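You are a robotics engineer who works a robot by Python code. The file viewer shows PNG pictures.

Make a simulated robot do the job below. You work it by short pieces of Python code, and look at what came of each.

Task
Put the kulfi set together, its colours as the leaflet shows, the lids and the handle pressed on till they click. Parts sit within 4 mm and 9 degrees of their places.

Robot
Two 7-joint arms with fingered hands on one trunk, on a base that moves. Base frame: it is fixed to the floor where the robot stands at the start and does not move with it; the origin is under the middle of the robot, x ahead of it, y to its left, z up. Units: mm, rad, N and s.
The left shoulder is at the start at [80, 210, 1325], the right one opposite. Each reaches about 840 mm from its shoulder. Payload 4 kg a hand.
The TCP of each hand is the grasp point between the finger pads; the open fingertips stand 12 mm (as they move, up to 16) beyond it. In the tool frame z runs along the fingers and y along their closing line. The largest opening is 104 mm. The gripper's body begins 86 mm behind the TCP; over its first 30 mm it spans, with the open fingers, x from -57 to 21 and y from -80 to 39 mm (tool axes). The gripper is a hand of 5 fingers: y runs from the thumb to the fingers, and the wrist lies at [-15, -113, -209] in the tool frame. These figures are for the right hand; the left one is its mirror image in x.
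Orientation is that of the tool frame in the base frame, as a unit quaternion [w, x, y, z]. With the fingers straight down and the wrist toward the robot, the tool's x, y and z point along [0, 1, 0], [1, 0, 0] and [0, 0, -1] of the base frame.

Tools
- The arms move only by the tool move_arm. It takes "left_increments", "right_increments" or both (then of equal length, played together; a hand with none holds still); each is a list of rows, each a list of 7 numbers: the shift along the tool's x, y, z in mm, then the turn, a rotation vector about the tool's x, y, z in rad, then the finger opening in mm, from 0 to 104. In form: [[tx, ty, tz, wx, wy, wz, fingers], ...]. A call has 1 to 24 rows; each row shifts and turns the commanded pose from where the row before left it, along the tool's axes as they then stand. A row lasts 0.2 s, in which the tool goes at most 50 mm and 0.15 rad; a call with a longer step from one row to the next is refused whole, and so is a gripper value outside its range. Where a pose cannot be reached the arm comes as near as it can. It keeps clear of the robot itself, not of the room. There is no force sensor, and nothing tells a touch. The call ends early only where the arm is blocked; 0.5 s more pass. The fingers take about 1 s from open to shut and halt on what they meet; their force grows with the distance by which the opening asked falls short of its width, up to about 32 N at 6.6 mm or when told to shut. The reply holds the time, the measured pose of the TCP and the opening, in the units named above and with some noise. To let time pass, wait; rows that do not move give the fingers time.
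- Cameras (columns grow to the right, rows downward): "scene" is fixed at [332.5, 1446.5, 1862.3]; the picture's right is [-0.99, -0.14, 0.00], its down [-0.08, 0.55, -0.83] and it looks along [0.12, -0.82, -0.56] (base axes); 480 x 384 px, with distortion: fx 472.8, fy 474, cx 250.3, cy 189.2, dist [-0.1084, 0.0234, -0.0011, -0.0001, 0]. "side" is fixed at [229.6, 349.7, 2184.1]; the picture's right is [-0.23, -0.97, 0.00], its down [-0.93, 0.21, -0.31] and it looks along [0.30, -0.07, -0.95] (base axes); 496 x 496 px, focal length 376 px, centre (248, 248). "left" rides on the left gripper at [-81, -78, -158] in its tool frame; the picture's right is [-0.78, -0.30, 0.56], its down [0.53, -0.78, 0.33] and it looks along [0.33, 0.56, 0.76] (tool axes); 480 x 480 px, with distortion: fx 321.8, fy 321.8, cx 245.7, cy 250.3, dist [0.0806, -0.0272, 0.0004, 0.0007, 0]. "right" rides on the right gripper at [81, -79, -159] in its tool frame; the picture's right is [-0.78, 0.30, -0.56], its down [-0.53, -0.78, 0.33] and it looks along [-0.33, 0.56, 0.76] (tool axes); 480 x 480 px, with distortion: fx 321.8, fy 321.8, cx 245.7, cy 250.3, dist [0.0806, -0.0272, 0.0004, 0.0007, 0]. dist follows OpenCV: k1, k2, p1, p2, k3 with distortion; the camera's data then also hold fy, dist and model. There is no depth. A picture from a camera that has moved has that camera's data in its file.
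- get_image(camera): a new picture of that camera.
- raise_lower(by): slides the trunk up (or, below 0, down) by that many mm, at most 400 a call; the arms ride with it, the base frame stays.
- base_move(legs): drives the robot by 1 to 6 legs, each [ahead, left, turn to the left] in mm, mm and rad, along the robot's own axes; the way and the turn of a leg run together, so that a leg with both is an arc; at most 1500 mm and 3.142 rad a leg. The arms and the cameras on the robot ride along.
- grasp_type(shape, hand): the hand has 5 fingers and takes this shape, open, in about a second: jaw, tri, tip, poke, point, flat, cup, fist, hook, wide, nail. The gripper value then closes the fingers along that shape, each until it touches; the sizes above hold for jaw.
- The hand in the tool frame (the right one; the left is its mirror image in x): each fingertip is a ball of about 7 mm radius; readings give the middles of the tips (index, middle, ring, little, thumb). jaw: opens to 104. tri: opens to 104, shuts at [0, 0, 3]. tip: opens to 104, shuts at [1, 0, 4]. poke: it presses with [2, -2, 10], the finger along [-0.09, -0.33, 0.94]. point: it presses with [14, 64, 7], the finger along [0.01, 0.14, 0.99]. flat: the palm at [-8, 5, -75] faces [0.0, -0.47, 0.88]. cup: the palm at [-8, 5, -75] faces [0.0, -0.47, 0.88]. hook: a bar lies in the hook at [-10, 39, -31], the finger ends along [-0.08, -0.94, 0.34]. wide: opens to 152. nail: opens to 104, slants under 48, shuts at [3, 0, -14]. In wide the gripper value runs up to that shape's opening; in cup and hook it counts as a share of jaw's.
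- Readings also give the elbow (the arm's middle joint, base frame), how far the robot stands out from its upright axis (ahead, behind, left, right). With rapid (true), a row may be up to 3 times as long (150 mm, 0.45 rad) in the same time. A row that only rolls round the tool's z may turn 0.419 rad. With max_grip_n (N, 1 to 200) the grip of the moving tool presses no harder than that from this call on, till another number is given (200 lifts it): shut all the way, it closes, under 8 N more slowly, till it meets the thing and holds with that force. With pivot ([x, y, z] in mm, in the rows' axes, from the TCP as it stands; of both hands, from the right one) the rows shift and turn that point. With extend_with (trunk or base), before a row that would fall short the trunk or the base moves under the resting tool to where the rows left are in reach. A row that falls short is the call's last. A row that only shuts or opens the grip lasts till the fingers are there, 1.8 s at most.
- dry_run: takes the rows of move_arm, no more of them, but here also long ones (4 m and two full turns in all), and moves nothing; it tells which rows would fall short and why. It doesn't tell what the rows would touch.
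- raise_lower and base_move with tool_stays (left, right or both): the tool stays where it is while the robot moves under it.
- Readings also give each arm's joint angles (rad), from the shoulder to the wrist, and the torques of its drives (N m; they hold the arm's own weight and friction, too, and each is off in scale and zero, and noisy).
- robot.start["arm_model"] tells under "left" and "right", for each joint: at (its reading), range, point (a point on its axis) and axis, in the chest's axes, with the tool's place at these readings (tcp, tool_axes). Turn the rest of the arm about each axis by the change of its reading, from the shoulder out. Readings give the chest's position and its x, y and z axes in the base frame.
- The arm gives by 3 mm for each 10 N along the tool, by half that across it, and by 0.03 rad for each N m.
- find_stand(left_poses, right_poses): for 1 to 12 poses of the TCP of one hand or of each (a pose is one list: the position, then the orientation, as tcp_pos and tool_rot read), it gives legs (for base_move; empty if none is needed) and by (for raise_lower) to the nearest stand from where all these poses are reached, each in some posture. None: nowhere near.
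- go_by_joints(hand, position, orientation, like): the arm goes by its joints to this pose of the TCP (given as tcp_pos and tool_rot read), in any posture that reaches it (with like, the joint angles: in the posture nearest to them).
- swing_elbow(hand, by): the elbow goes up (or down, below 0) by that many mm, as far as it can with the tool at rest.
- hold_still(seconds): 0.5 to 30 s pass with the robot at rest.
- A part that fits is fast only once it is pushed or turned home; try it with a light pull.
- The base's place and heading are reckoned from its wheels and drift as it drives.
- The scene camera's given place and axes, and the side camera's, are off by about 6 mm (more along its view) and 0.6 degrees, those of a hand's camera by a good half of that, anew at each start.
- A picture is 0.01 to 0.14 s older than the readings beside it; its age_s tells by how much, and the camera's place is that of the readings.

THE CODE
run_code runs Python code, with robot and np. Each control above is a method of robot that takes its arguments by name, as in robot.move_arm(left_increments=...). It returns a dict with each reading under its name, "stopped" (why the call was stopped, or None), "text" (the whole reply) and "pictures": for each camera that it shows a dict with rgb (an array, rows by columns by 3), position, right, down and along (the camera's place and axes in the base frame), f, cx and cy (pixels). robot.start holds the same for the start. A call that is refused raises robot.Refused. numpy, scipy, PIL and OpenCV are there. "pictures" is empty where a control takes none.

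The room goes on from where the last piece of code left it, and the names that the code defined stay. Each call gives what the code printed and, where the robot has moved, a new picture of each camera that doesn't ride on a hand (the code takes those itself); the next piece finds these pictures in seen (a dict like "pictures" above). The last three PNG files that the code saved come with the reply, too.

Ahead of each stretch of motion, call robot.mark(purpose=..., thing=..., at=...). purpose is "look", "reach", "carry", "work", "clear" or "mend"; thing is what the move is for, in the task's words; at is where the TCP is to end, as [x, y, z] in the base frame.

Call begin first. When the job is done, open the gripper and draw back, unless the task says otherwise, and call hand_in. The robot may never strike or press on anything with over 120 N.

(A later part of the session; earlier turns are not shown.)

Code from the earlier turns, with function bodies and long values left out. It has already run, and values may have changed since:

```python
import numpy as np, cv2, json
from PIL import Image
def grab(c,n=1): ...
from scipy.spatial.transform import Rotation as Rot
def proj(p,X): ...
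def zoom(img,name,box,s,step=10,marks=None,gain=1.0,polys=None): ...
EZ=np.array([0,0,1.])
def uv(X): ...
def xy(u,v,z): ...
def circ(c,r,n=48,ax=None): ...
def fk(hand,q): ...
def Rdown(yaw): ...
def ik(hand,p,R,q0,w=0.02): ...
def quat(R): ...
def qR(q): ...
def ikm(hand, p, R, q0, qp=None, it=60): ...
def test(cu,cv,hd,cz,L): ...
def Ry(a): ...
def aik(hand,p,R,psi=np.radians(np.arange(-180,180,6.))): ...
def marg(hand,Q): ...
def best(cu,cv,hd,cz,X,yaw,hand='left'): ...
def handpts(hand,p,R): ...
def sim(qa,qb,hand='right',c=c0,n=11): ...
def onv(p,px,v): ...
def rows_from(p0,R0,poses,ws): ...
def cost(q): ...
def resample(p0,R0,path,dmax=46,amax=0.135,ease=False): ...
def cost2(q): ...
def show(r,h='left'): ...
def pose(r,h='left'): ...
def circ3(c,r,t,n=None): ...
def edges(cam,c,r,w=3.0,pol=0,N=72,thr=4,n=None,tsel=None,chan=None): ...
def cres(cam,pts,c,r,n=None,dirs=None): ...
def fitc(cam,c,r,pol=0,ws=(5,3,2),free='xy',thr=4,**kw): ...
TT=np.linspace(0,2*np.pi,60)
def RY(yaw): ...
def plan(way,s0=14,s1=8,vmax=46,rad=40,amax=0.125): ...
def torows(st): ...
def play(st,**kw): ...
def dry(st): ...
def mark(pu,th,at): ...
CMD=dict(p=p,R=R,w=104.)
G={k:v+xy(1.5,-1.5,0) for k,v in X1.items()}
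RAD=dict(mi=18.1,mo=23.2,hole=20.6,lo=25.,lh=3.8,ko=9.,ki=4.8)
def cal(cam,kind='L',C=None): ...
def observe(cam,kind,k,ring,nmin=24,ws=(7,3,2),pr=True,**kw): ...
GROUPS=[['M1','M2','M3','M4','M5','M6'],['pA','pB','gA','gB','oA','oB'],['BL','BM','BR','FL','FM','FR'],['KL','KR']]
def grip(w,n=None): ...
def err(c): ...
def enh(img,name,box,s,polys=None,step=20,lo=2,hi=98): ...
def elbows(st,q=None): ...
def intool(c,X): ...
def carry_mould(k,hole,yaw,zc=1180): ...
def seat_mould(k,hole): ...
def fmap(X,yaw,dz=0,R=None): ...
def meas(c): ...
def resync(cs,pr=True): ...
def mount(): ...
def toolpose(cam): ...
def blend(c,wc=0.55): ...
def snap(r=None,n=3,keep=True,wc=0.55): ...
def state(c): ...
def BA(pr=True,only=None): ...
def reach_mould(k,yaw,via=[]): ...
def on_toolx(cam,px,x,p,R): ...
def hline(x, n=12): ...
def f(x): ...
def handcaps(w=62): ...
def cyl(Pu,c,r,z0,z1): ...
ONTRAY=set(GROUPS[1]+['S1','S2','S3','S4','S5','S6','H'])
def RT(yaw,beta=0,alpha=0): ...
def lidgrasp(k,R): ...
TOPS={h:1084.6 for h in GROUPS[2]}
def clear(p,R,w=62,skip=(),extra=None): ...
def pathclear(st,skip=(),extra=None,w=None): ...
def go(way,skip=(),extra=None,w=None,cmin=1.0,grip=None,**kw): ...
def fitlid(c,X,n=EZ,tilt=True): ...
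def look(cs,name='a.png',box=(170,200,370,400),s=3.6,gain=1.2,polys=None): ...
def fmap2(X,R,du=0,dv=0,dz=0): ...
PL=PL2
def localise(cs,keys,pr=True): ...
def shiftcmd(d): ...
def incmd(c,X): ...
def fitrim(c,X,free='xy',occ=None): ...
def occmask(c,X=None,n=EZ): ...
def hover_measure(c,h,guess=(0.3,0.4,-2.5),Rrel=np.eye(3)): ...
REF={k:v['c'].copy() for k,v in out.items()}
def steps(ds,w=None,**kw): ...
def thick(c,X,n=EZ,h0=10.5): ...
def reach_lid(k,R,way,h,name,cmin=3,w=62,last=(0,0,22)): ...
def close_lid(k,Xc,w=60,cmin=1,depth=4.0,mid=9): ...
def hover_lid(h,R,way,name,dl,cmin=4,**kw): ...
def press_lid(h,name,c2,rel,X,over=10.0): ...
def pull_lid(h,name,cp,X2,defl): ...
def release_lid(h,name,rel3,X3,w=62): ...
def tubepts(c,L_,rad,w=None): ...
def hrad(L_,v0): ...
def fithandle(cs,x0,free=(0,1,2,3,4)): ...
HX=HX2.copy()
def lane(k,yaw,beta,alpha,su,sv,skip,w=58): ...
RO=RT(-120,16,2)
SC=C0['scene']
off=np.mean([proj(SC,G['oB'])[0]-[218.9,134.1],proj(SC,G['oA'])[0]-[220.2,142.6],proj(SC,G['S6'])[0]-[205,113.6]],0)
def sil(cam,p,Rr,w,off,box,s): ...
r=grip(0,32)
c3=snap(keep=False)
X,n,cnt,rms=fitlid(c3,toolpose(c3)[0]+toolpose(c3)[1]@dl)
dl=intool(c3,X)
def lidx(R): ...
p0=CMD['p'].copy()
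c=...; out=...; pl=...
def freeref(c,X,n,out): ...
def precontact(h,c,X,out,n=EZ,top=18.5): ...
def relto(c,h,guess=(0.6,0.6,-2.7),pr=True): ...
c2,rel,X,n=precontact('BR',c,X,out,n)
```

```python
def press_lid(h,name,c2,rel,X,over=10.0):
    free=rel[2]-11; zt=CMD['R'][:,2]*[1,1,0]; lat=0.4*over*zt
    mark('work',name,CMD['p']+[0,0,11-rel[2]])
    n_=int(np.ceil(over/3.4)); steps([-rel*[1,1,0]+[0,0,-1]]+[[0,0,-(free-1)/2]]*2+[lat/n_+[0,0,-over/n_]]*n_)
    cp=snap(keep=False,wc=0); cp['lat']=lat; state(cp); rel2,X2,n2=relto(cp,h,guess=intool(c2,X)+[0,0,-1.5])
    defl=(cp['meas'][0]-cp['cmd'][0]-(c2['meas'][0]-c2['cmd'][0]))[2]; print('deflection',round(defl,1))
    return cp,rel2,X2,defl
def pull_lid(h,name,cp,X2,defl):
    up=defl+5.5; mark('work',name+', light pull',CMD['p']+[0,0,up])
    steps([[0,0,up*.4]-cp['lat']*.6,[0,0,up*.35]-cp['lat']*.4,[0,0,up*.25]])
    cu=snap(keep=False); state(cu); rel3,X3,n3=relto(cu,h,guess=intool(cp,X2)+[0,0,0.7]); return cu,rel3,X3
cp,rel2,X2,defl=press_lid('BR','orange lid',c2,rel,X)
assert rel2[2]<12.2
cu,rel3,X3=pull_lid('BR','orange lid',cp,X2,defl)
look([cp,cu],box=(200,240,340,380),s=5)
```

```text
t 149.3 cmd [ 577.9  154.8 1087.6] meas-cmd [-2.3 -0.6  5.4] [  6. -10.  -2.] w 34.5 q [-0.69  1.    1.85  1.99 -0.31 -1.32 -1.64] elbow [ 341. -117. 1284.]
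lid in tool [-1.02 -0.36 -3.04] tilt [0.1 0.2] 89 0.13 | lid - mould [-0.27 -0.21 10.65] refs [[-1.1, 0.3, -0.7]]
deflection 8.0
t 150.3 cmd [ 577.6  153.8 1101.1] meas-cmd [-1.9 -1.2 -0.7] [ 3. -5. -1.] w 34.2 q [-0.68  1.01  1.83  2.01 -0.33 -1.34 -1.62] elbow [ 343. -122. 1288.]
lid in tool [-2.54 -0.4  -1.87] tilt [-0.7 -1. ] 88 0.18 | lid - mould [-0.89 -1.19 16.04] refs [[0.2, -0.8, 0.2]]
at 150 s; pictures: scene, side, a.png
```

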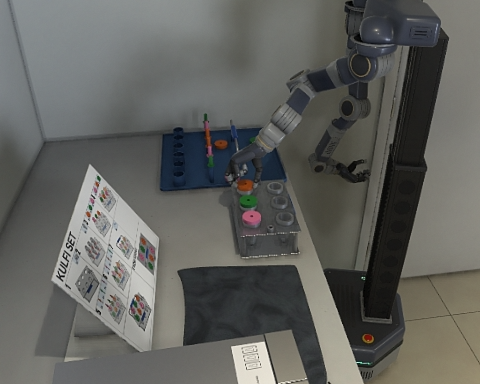

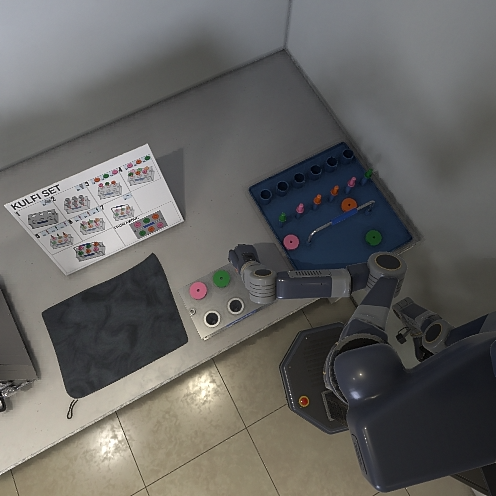

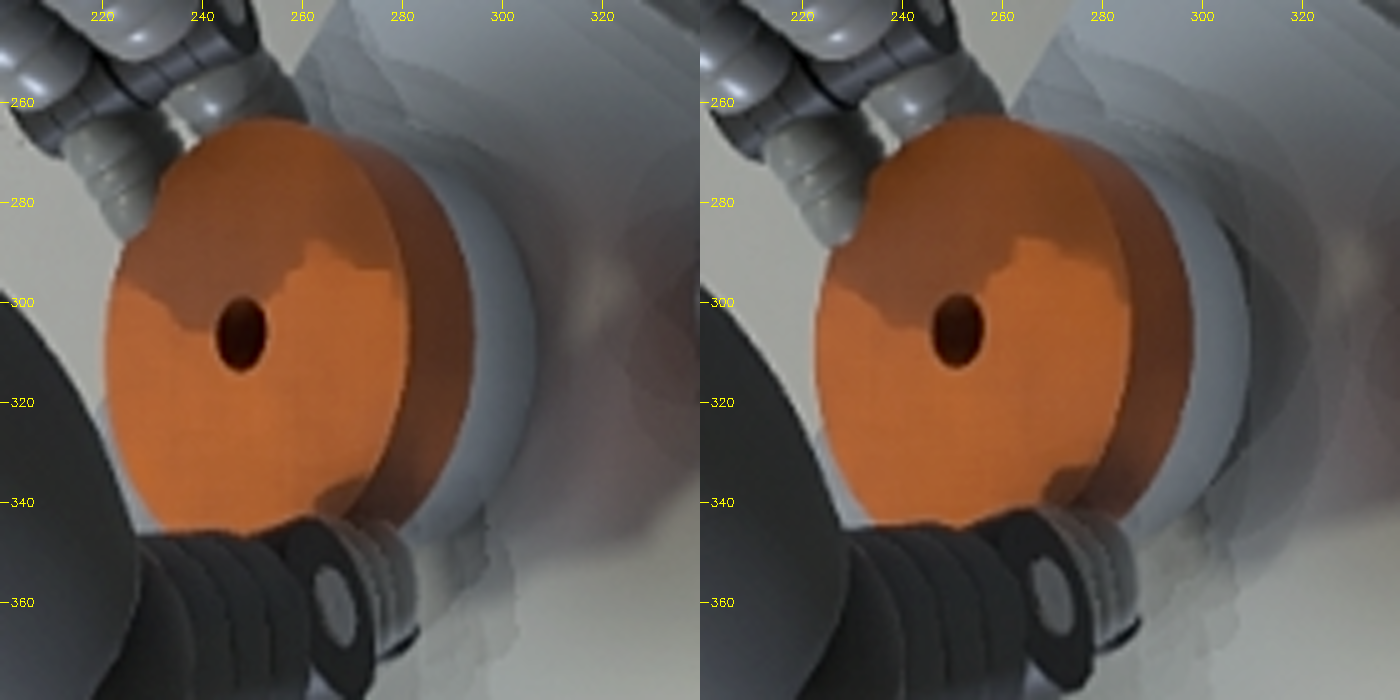

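```python
c=release_lid('BR','orange lid',rel3,X3)
def grip_full(n=32,lim=40):
    r=grip(0,n)
    if r['left_width']>lim: r=grip(0,n)
    return r
def close_lid(k,Xc,w=60,cmin=1,depth=4.3,mid=9):
    R=CMD['R']; tg=Xc+[0,0,-depth]-R@[0,0.3,3.6]
    go([(tg+[0,0,mid],R,w,4),(tg,R,w)],skip=(k,),s0=8,s1=5,cmin=cmin)
    c1=snap(keep=False); state(c1); X,n,cnt,rms=fitlid(c1,toolpose(c1)[0]+[0,0,depth-3.6],tilt=False); d=intool(c1,X); print('lid in tool',d.round(2),cnt,rms)
    assert abs(d[0])<3.5 and abs(d[1])<3
    r=grip_full(); c2=snap(keep=False); X,n,cnt,rms=fitlid(c2,X); print('held: w',r['left_width'],'lid in tool',intool(c2,X).round(2),'tilt',np.degrees(uv(n))[:2].round(1),cnt,rms)
    ONTRAY.discard(k); return c1,c2,intool(c2,X)
shiftcmd(xy(-0.8,0,-0.8))
c0_,Xc=reach_lid('gB',RT(-35),[((15,300,125),RT(-25,6),80),((-12,20,105),None,70),((-5,0,50),None,20)],'BR','green lid',cmin=6)
assert np.linalg.norm(Xc-G['gB'])<6
c1,c2,dl=close_lid('gB',Xc)
look([c0_,c2],s=3.5)
```

```text
t 152.5 cmd [ 578.2  154.5 1096.1] meas-cmd [-1.7 -0.1 -1.3] [ 2. -4.  0.] w 64.2 q [-0.68  1.    1.84  2.   -0.32 -1.33 -1.62] elbow [ 344. -118. 1284.]
lid BR [ 576.48  152.29 1095.28] [ 0.1 -0. ] 118 0.13
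  rows 16 clearance (14.7, 'stand', 'tip', 0)
t 156.6 cmd [ 480.  -285.5 1033. ] meas-cmd [ 0.1 -0.4 -1.4] [ 2. -1.  3.] w 64.2 q [-1.52  1.33  2.08  1.49 -0.8  -0.53 -0.84] elbow [ 130. -182. 1383.]
lid [ 480.3 -285.1 1012.8] map [ 480.3 -285.6 1011.9] 115 0.12
  rows 3 clearance (29.1, 'H', 'mid', 2)
t 157.5 cmd [ 480.  -284.7 1012.8] meas-cmd [-0.4 -1.6 -0.3] [ 3. -1.  2.] w 60.5 q [-1.52  1.27  2.08  1.45 -0.76 -0.51 -0.84] elbow [ 130. -178. 1365.]
lid in tool [0.17 0.44 0.53] 105 0.16
held: w 35.9 lid in tool [-0.88  0.79  0.32] tilt [-0.4 -0.8] 85 0.23
at 159 s; pictures: scene, side, a.png
```

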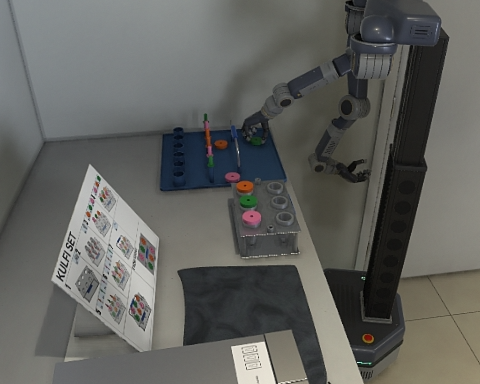

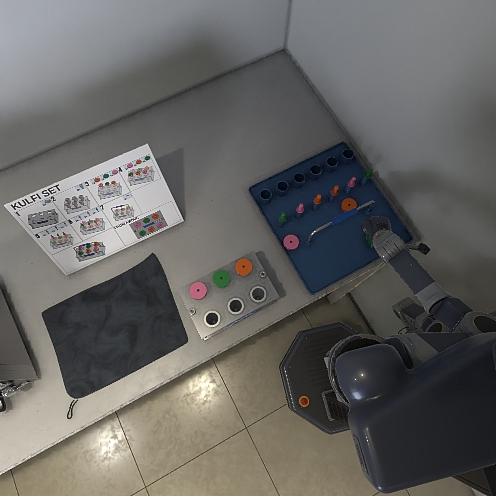

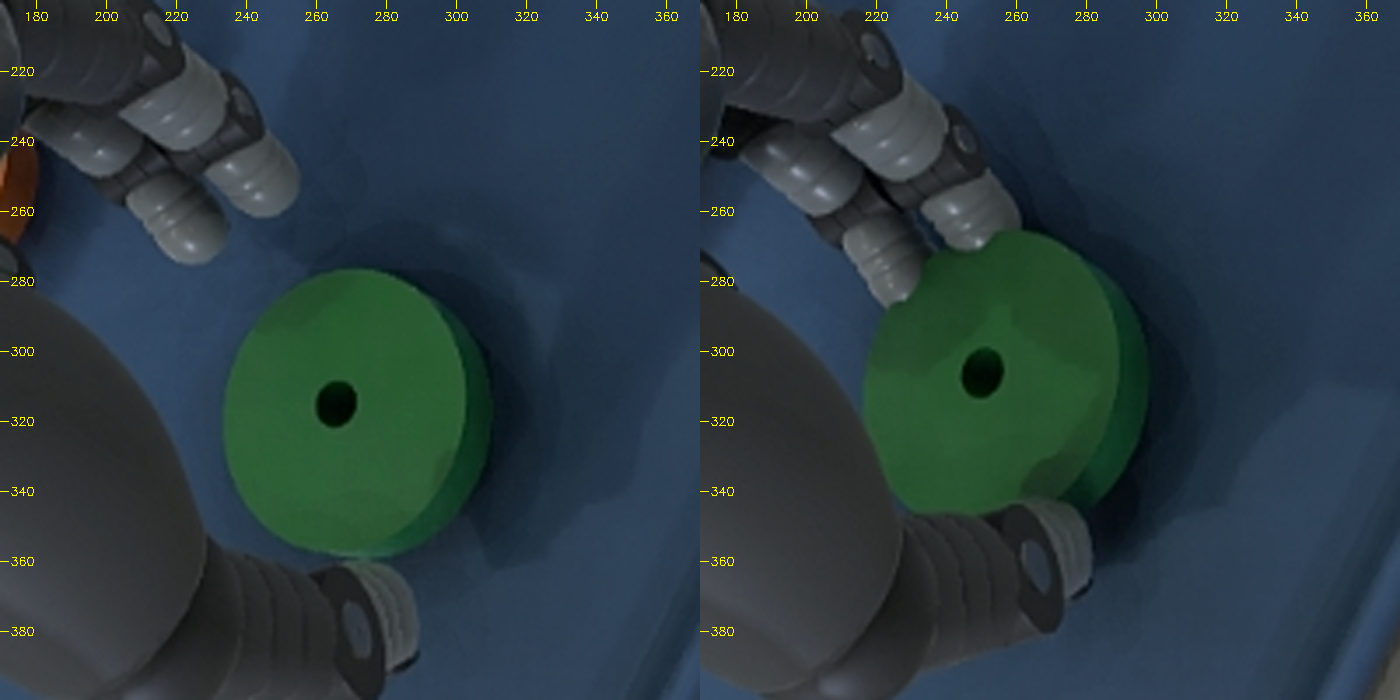

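```python
LIDX=lidx(RT(0)); p0=CMD['p'].copy()
c,X,n,out,pl=hover_lid('FL',RT(0),[(p0+xy(0,0,30),CMD['R'],0,15),(p0+xy(-10,25,115),CMD['R'],0,60),(xy(492,60,1138),RT(-15),0,80)],'green lid',dl,cmin=6)
assert 'FL' in out and np.abs(np.degrees(n[:2])).max()<3
freeref(c,X,n,out)
c2,rel,X,n=precontact('FL',c,X,out,n)
look([c,c2],box=(180,120,460,420),s=2.7,polys=[pl,None])
```

```text
rows 19 clearance (32.2, 'H', 'mid', 1)
t 164.0 cmd [ 482.3  305.3 1130.5] meas-cmd [-1.8 -2.1  0.3] [ 1. -1.  0.] w 35.0 q [ 0.08  0.9   1.61  2.01 -0.27 -1.88 -1.58] elbow [ 436.   37. 1258.]
lid in tool [-1.51  0.82  0.52] tilt deg [-0.1 -0.9] 63 0.23
   FL [ 483.07  305.76 1084.64] d [-0.1  1.3] 76 86 0.17 free z [ 483.1  305.7 1084.7]
   FM [ 483.62  228.31 1084.65] d [-0.2  0.8] 240 240 0.16 free z [ 484.   228.3 1083.8]
refs {'FL': [483.3, 306.0, 1083.8], 'FM': [483.9, 228.3, 1083.8]}
shift [  0.95   3.14 -27.74]
  rows 3 clearance (18.2, 'stand', 'tip', 2)
t 164.9 cmd [ 483.3  308.5 1102.7] meas-cmd [-1.5 -1.1 -0.4] [-2.  1.  1.] w 34.8 q [ 0.06  0.87  1.7   1.96 -0.22 -1.8  -1.61] elbow [ 433.   33. 1255.]
lid in tool [-0.79  1.16  0.92] tilt [0.3 0.5] 77 0.22 | lid - mould [-0.39  0.8  17.65] refs [[0.9, 0.4, 0.2]]
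at 165 s; pictures: scene, side, a.png
```

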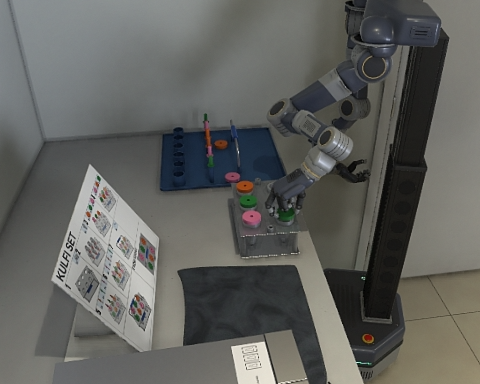

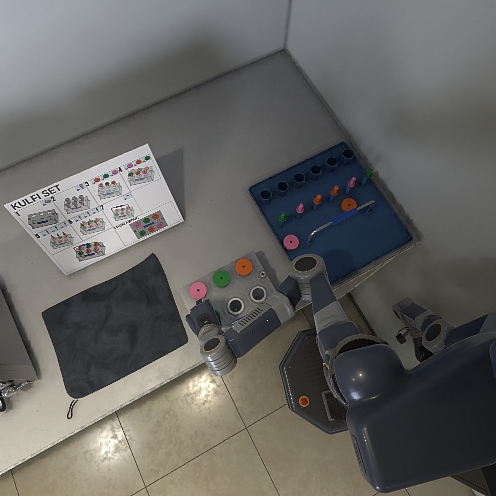

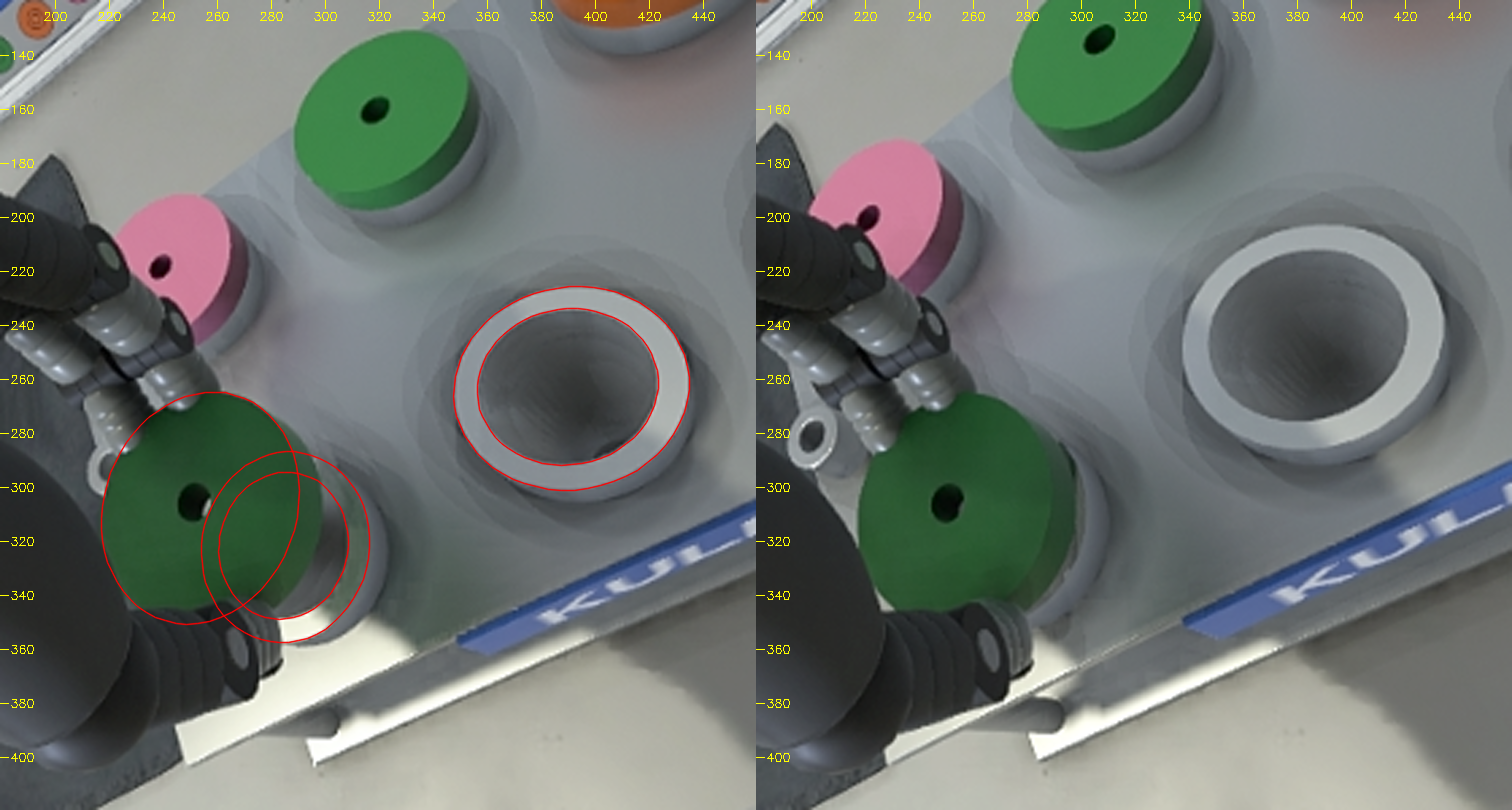

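```python
cp,rel2,X2,defl=press_lid('FL','green lid',c2,rel+xy(0,0.2,0),X,over=10.5)
assert rel2[2]<12.2
cu,rel3,X3=pull_lid('FL','green lid',cp,X2,defl)
look([cp,cu],box=(200,240,340,380),s=5)
```

```text
t 166.5 cmd [ 483.7  307.5 1085.6] meas-cmd [-1.4 -1.5  8.2] [ 8. -8.  1.] w 35.1 q [ 0.05  0.85  1.72  1.94 -0.19 -1.76 -1.62] elbow [ 425.   33. 1252.]
lid in tool [-0.76  1.16 -0.63] tilt [-0.1  0.1] 78 0.21 | lid - mould [ 0.44  0.52 10.2 ] refs [[-0.3, -1.3, 0.3]]
deflection 8.5
t 167.4 cmd [ 483.7  307.5 1099.6] meas-cmd [-2.   0.1 -1.4] [-2. -4. -1.] w 34.6 q [ 0.06  0.86  1.7   1.95 -0.2  -1.79 -1.61] elbow [ 430.   37. 1249.]
lid in tool [-1.07  1.16  0.47] tilt [0.4 1.5] 76 0.2 | lid - mould [ 0.03  1.22 13.22] refs [[0.6, -0.8, 1.5]]
at 167 s; pictures: scene, side, a.png
```

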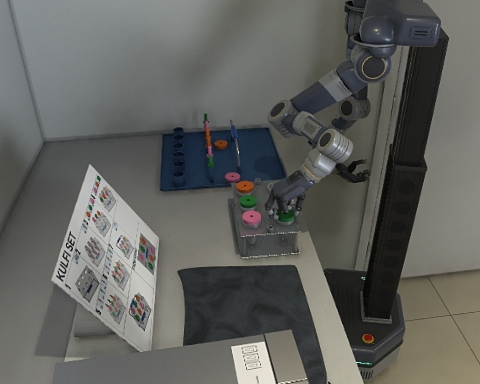

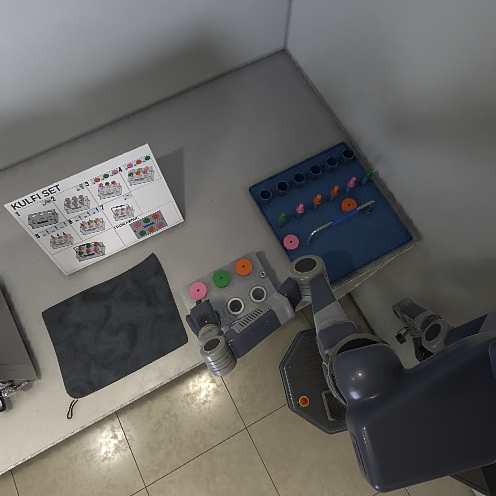

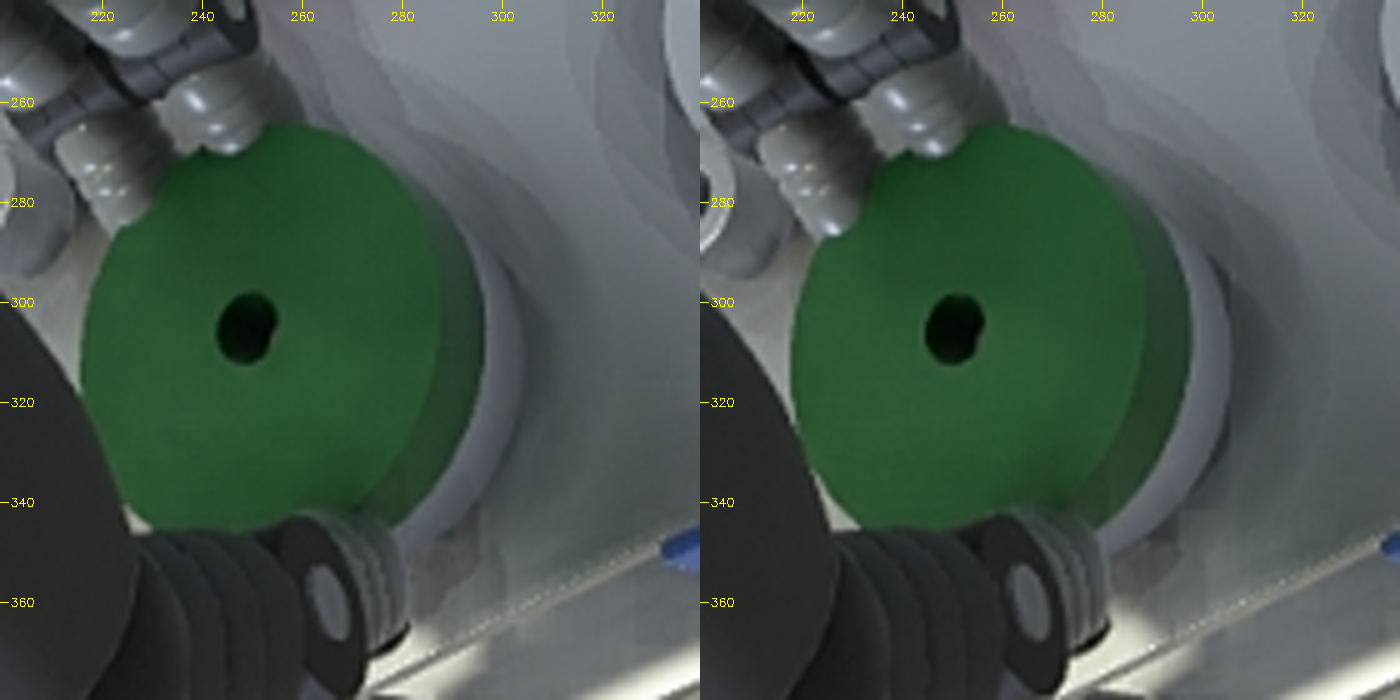

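```python
c=release_lid('FL','green lid',rel3+[0,0,0.6],X3)
HX3=fithandle([x for x in PL if x['r']['t'] in (156.6,)],HX); HX4=fithandle([x for x in PL if x['r']['t'] in (137.4,138.8)],HX)
G['oA']=xy(617.6,-277.1,1011.7)
out=[]
for yaw in (-125,-120,-115,-110,-105,-100,-95,-90):
    for beta in (6,8,10,12):
        for alpha in (-4,0,4):
            R=RT(yaw,beta,alpha); p=lidgrasp('oA',R)
            hs=(0,15,30,45,60,80)
            bs=min(clear(p+[0,0,h],R,57,skip=('oA','H')) for h in hs)
            ONTRAY_=set(ONTRAY); ONTRAY.intersection_update({'H'}); bh=min(clear(p+[0,0,h],R,57,skip=('tube4','tube5')) for h in hs); ONTRAY.update(ONTRAY_)
            out.append((min(bs[0],bh[0]+2),yaw,beta,alpha,bs,bh))
out.sort(reverse=True)
for o in out[:8]: print(o)
```

```text
t 169.6 cmd [ 483.7  306.7 1096.8] meas-cmd [-3.1 -0.4 -0. ] [1. 0. 1.] w 63.2 q [ 0.05  0.85  1.71  1.95 -0.2  -1.78 -1.61] elbow [ 425.   30. 1248.]
lid FL [ 484.53  305.62 1095.21] [ 0.2 -0.1] 110 0.14
handle [ 566.    -203.601    0.       0.045 1091.185   20.649] top u 570.2 [0] 0.0
handle [ 568.942 -206.946    0.001    0.042 1087.74    20.649] top u 572.8 [27, 10] 0.36
(2.5, -115, 10, -4, (2.6, 'S5', 'lit'), (0.5, 'H', 'idx'))
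(2.1, -110, 10, 0, (2.1, 'S5', 'lit'), (0.2, 'H', 'palm'))
(1.7, -110, 10, -4, (1.7, 'S5', 'lit'), (1.9, 'H', 'palm'))
(1.6, -105, 12, -4, (1.6, 'S5', 'lit'), (0.1, 'H', 'palm'))
(1.6, -115, 8, 0, (1.6, 'S5', 'lit'), (0.5, 'H', 'idx'))
(1.5, -115, 8, 4, (2.1, 'S5', 'lit'), (-0.5, 'H', 'idx'))
(1.4, -110, 12, -4, (3.4, 'S5', 'lit'), (-0.6, 'H', 'palm'))
(1.3, -105, 10, 4, (1.3, 'S5', 'lit'), (0.2, 'H', 'palm'))
at 170 s; pictures: scene, side
```

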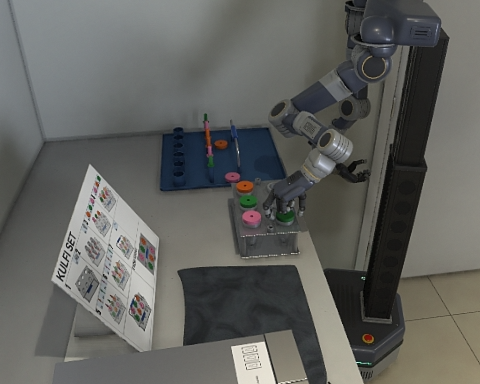

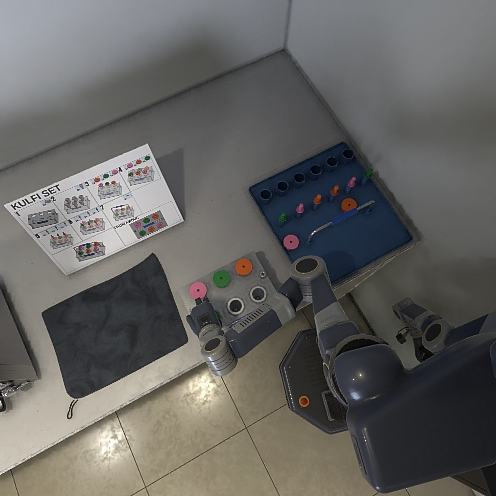

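```python
RO=RT(-110,9.5,-2); tg=lidgrasp('oA',RO)
shiftcmd(xy(-0.3,0,0))
mark('reach','orange lid',tg)
go([(CMD['p']+[0,0,55],CMD['R'],62,35),(xy(600,-130,1160),RT(-92,8,-2),58,80),(tg+xy(0,0,140),RO,57,35),(tg+xy(0,0,78),RO,57)],s0=12,s1=10,skip=('FL',),cmin=3)
c=snap(); state(c)
X,n,cnt,rms=fitlid(c,G['oA'],tilt=False); Xc=incmd(c,X); print(uv(X).round(1),'cmd',uv(Xc).round(1),cnt,rms)
HX5=fithandle([c],HX)
q=cal(c); L_=hline(HX); L_=L_[((L_-q['position'])@q['along']>60)]
pl=[proj(q,circ3(G[k]+[0,0,dz],rr,TT)) for k in ['S4','S5','S6'] for dz,rr in [(-1,6.5),(-33,12),(-98.5,8)]]+[proj(q,circ3(G[k],25,TT)) for k in ['oA']]
look([c],box=(0,0,480,480),s=2,polys=[pl],gain=1.5)
sc=grab('scene',6); p,Rr=toolpose(c)
box=(190,80,260,155); im=zoom(sc['rgb'],None,box,10,gain=1.5); im2=im.copy(); cv2.drawContours(im2,sil(SC,p,Rr,57,off,box,10),-1,(255,0,0),1)
Image.fromarray(np.hstack([im,im2])).save('b.png')
```

```text
rows 23 clearance (12.4, 'H', 'idx', 22)
t 175.2 cmd [ 617.2 -276.5 1088.7] meas-cmd [ 0.1 -0.7  2.8] [-1. -1. -0.] w 58.8 q [-0.71  1.06  1.15  0.92 -0.22 -1.54 -1.83] elbow [ 339. -122. 1289.]
[ 616.2 -277.2 1010.7] cmd [ 616.2 -276.8 1009.4] 84 0.1
handle [ 567.316 -202.823   -0.001    0.041 1090.945   20.649] top u 571.1 [35] 0.36
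at 175 s; pictures: scene, side, a.png, b.png
```

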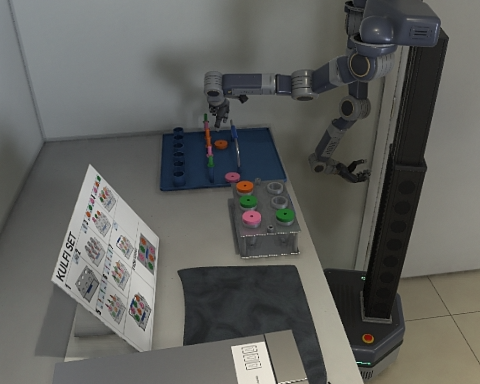

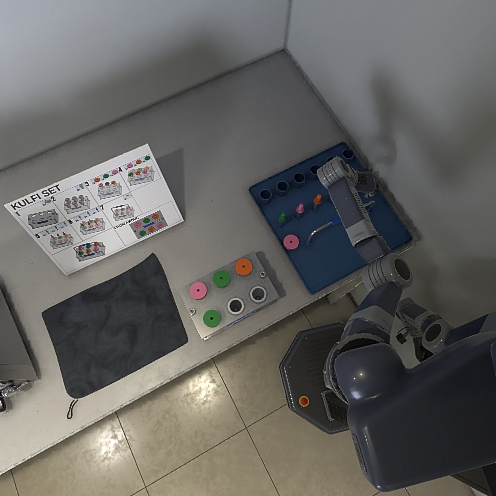

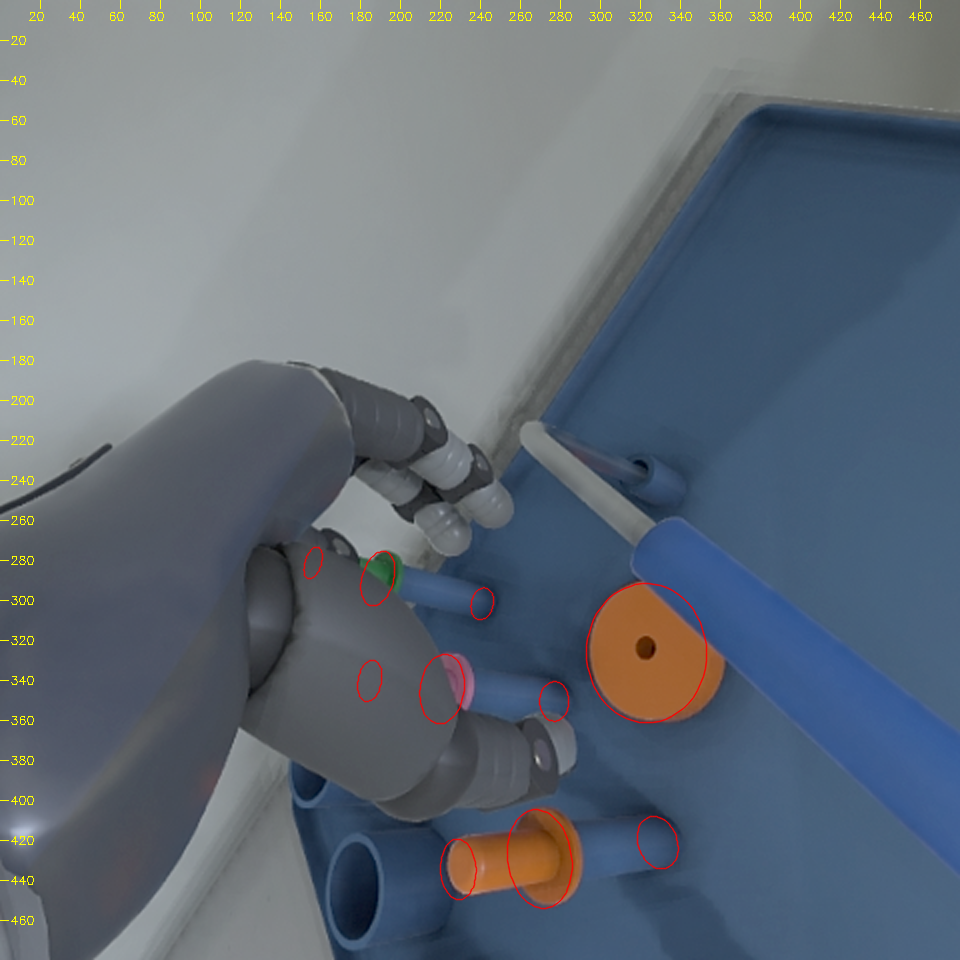

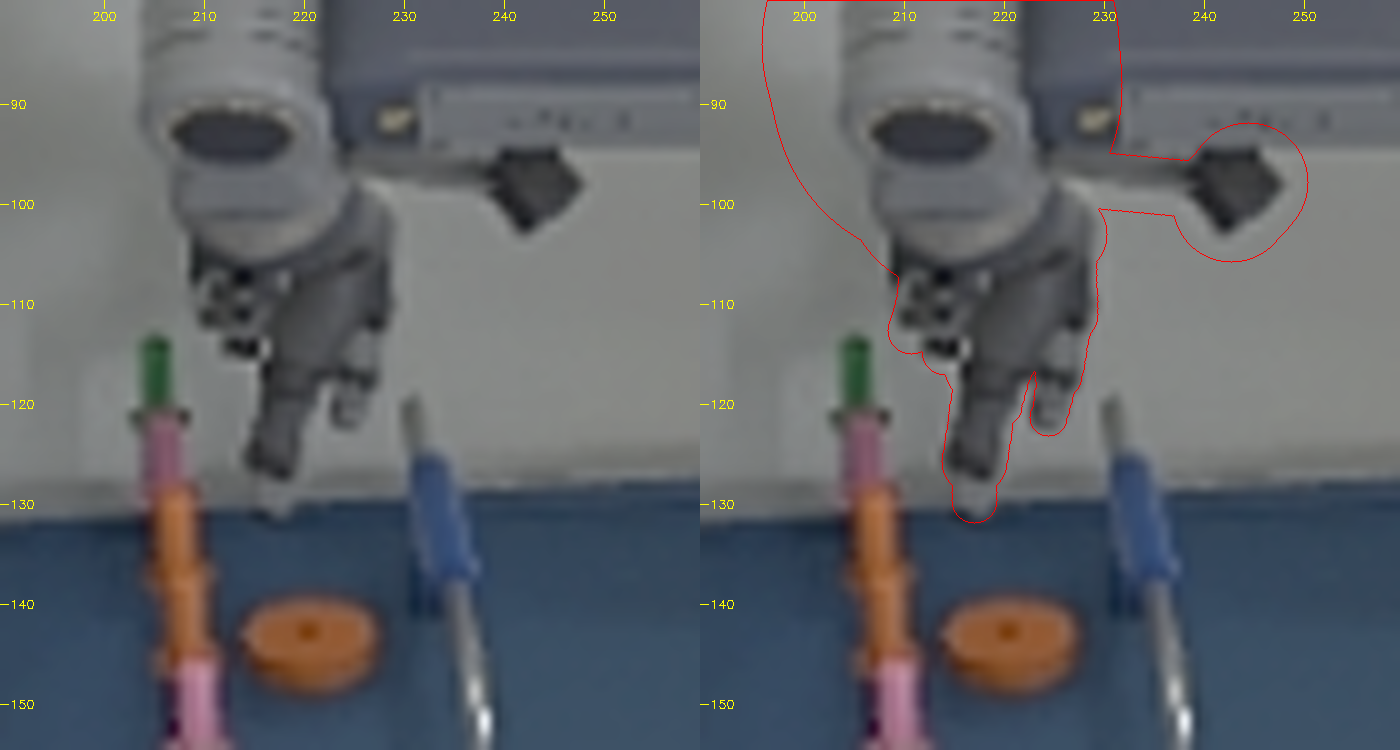

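```python
shiftcmd(xy(0.9,-0.3,2.0))
go([(tg+[0,0,24],RO,57)],s0=8,s1=7,vmax=18,skip=('oA',),cmin=0)
c=snap(); state(c)
try:
    X,n,cnt,rms=fitlid(c,G['oA'],tilt=False); Xc=incmd(c,X); print(uv(X).round(1),'cmd',uv(Xc).round(1),cnt,rms)
except Exception as e: print(e)
HX5=fithandle([c],HX)
q=cal(c); pl=[proj(q,circ3(G[k],rr,TT)) for k in ['oA'] for rr in (25,4.2)]
look([c],box=(0,0,480,480),s=2,polys=[pl],gain=1.5)
sc=grab('scene',6); zoom(sc['rgb'],'b.png',box,12,gain=1.5);
```

```text
rows 5 clearance (3.6, 'H', 'idx', 2)
t 176.7 cmd [ 617.2 -276.5 1034.7] meas-cmd [-0.4  1.4 -2.2] [-1.  0.  2.] w 58.8 q [-0.67  1.    1.19  0.79 -0.2  -1.41 -1.89] elbow [ 344. -109. 1274.]
[ 616.4 -278.1 1013.3] cmd [ 616.6 -278.7 1014.3] 59 0.14
handle [ 567.345 -203.685    0.011    0.041 1091.391   20.649] top u 571.1 [10] 0.1
at 177 s; pictures: scene, side, a.png, b.png
```

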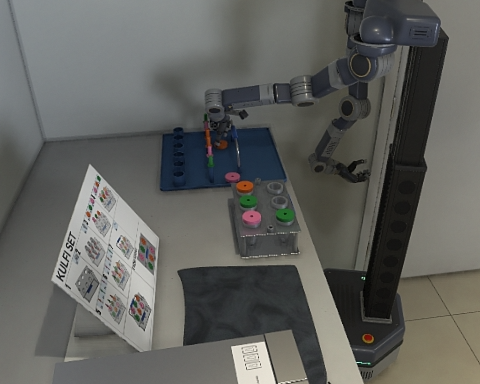

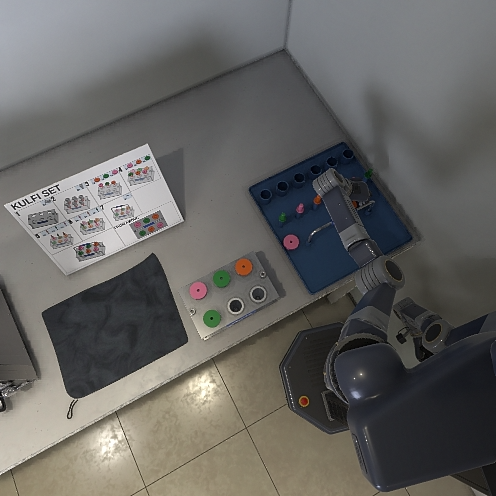

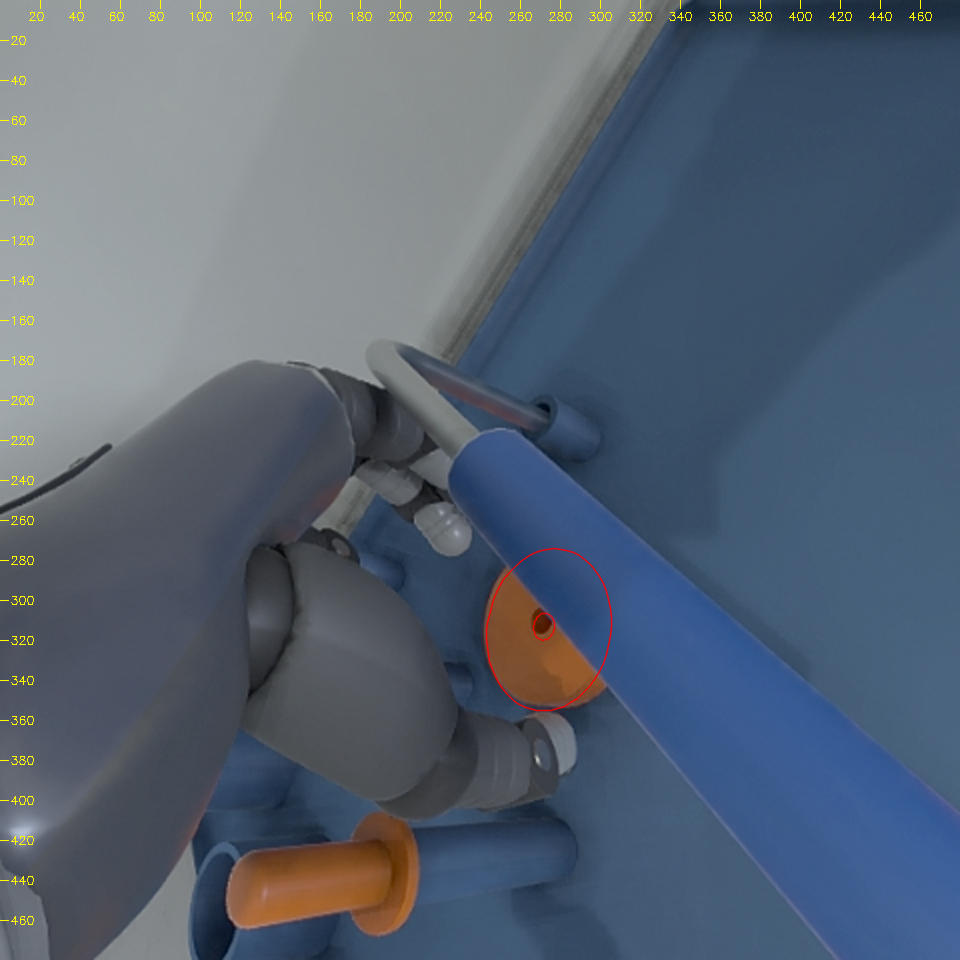

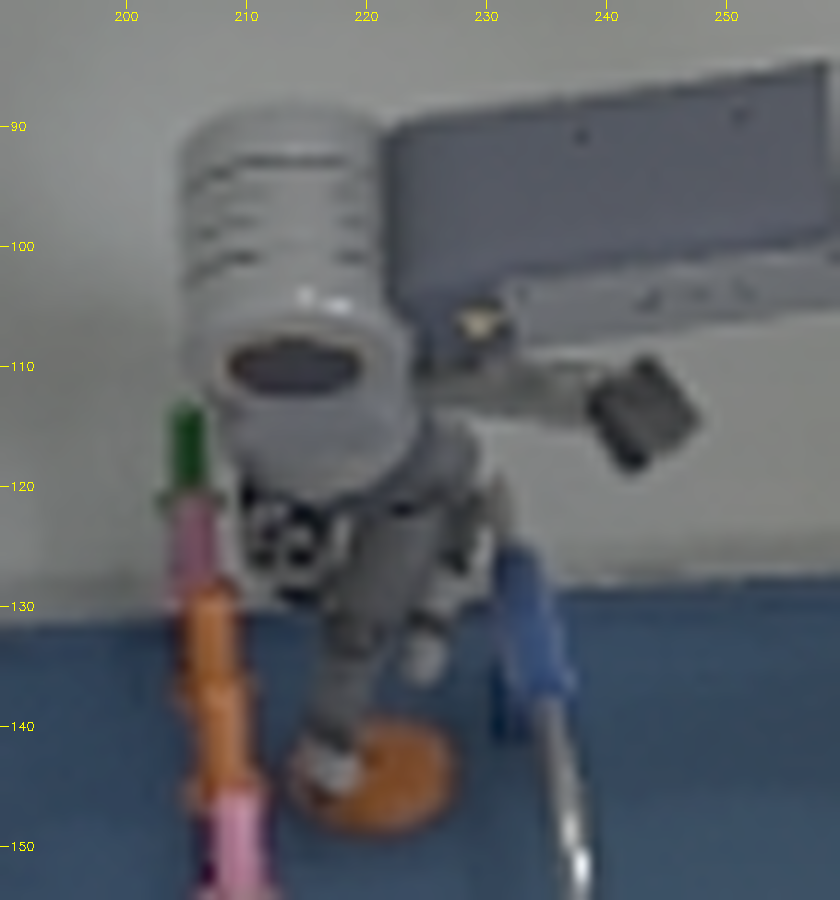

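```python
Xc=xy(617.0,-278.4,1013.7); tg=Xc+[0,0,-5]-RO@[0,0.3,3.6]
go([(tg+[0,0,9],RO,57,4),(tg,RO,57)],skip=('oA',),s0=7,s1=5,vmax=12,cmin=-1)
c1=snap(keep=False); state(c1)
r=grip_full(); c2=snap(keep=False); state(c2); print(r['left_fingertips']); ONTRAY.discard('oA')
look([c1,c2],box=(120,160,360,440),s=3.2,gain=1.6)
```

```text
rows 3 clearance (1.0, 'H', 'palm', 2)
t 177.9 cmd [ 616.6 -277.8 1012.2] meas-cmd [-0.5  1.4 -0.8] [-1. -1.  0.] w 58.8 q [-0.65  0.98  1.19  0.73 -0.19 -1.35 -1.91] elbow [ 344. -105. 1269.]
t 179.4 cmd [ 616.6 -277.8 1012.2] meas-cmd [-0.6  1.3 -0.7] [-1. -1.  0.] w 36.3 q [-0.65  0.98  1.19  0.73 -0.19 -1.35 -1.91] elbow [ 344. -105. 1269.]
[[-8.7, 26.8, 4.7], [11.2, 25.6, 3.4], [25.1, -6.9, -60.3], [35.6, -8.3, -66.4], [1.6, -28.7, 3.0]]
at 179 s; pictures: scene, side, a.png
```

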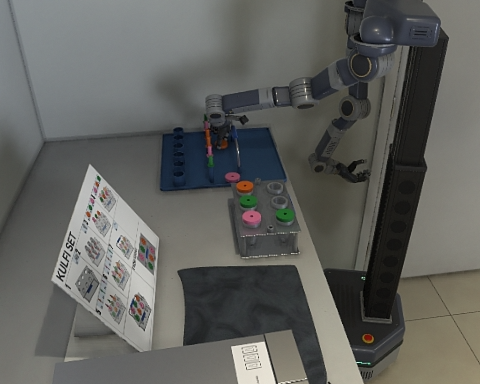

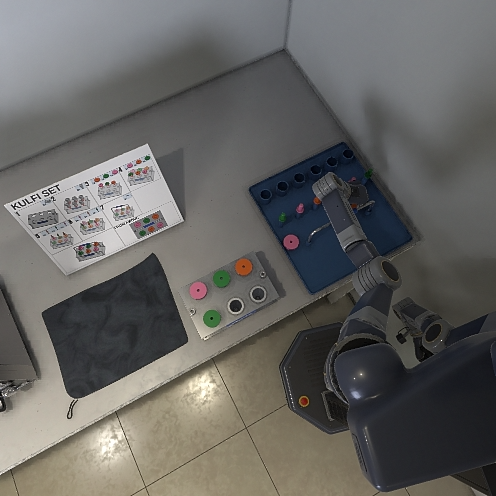

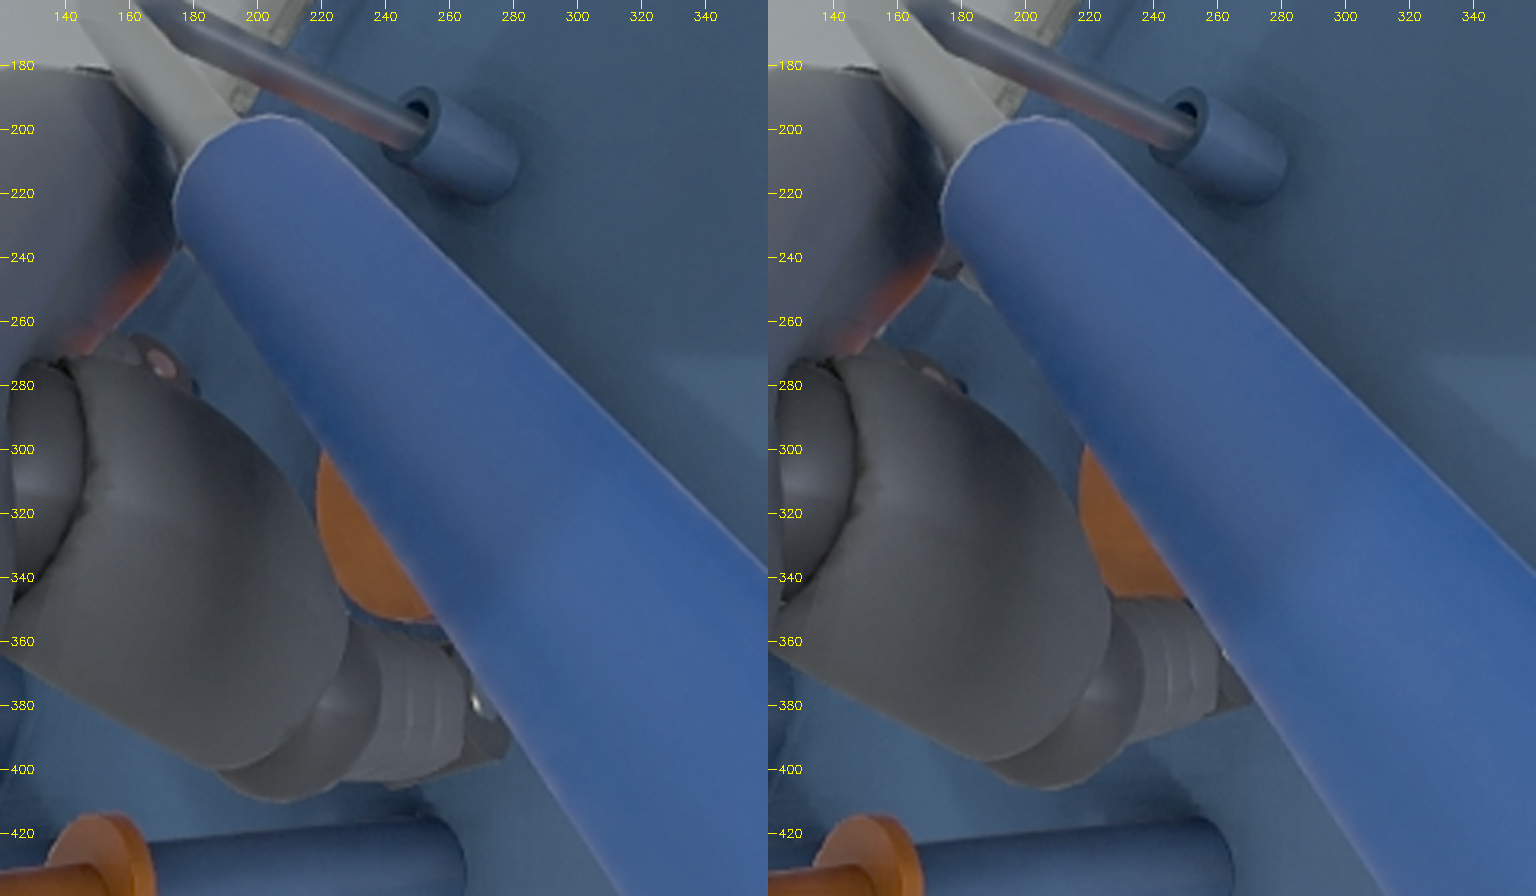

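```python
dl=np.array([0.5,0.5,-1.2]); LIDX=lidx(RO); p0=CMD['p'].copy()
c,X,n,out,pl=hover_lid('FM',RT(-10,9.5,-2),[(p0+xy(0.6,0,145),RO,0,32),(xy(595,-140,1160),RT(-90,9.5,-2),0,80)],'orange lid',dl,cmin=0)
assert 'FM' in out and np.abs(np.degrees(n[:2])).max()<4
freeref(c,X,n,out)
c2,rel,X,n=precontact('FM',c,X,out,n)
look([c,c2],box=(180,120,460,420),s=2.7,polys=[pl,None])
```

```text
rows 21 clearance (1.8, 'H', 'palm', 0)
t 184.7 cmd [ 483.3  227.3 1128.9] meas-cmd [-4.  -0.5 -0.1] [ 2. -5.  1.] w 35.6 q [-0.46  0.78  1.88  2.25 -0.05 -1.74 -1.6 ] elbow [ 359.  -58. 1236.]
lid in tool [ 1.1   1.08 -0.59] tilt deg [-1.2 -1.9] 71 0.22
   FM [ 485.45  227.31 1084.65] d [ 1.7 -0.2] 132 132 0.14 free z [ 485.3  227.2 1084.9]
   FR [ 485.1   151.69 1084.63] d [ 1.7 -0.2] 237 239 0.11 free z [ 484.9  151.7 1085. ]
refs {'FM': [485.3, 227.2, 1085.0], 'FR': [484.9, 151.7, 1085.0], 'KR': [531.9, 110.2, 1086.6]}
shift [  2.63  -0.63 -26.11]
  rows 3 clearance (17.7, 'stand', 'tip', 2)
t 185.7 cmd [ 485.9  226.6 1102.8] meas-cmd [-1.7 -1.8 -2.4] [ 4. -2.  1.] w 34.7 q [-0.47  0.78  1.94  2.17 -0.05 -1.68 -1.61] elbow [ 359.  -58. 1237.]
lid in tool [ 0.6   0.73 -1.09] tilt [1.1 0.8] 85 0.19 | lid - mould [ 0.4  -1.77 17.21] refs [[0.2, 0.7, 0.7]]
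    socket check KR [0.08 0.02 0.  ]
at 186 s; pictures: scene, side, a.png
```

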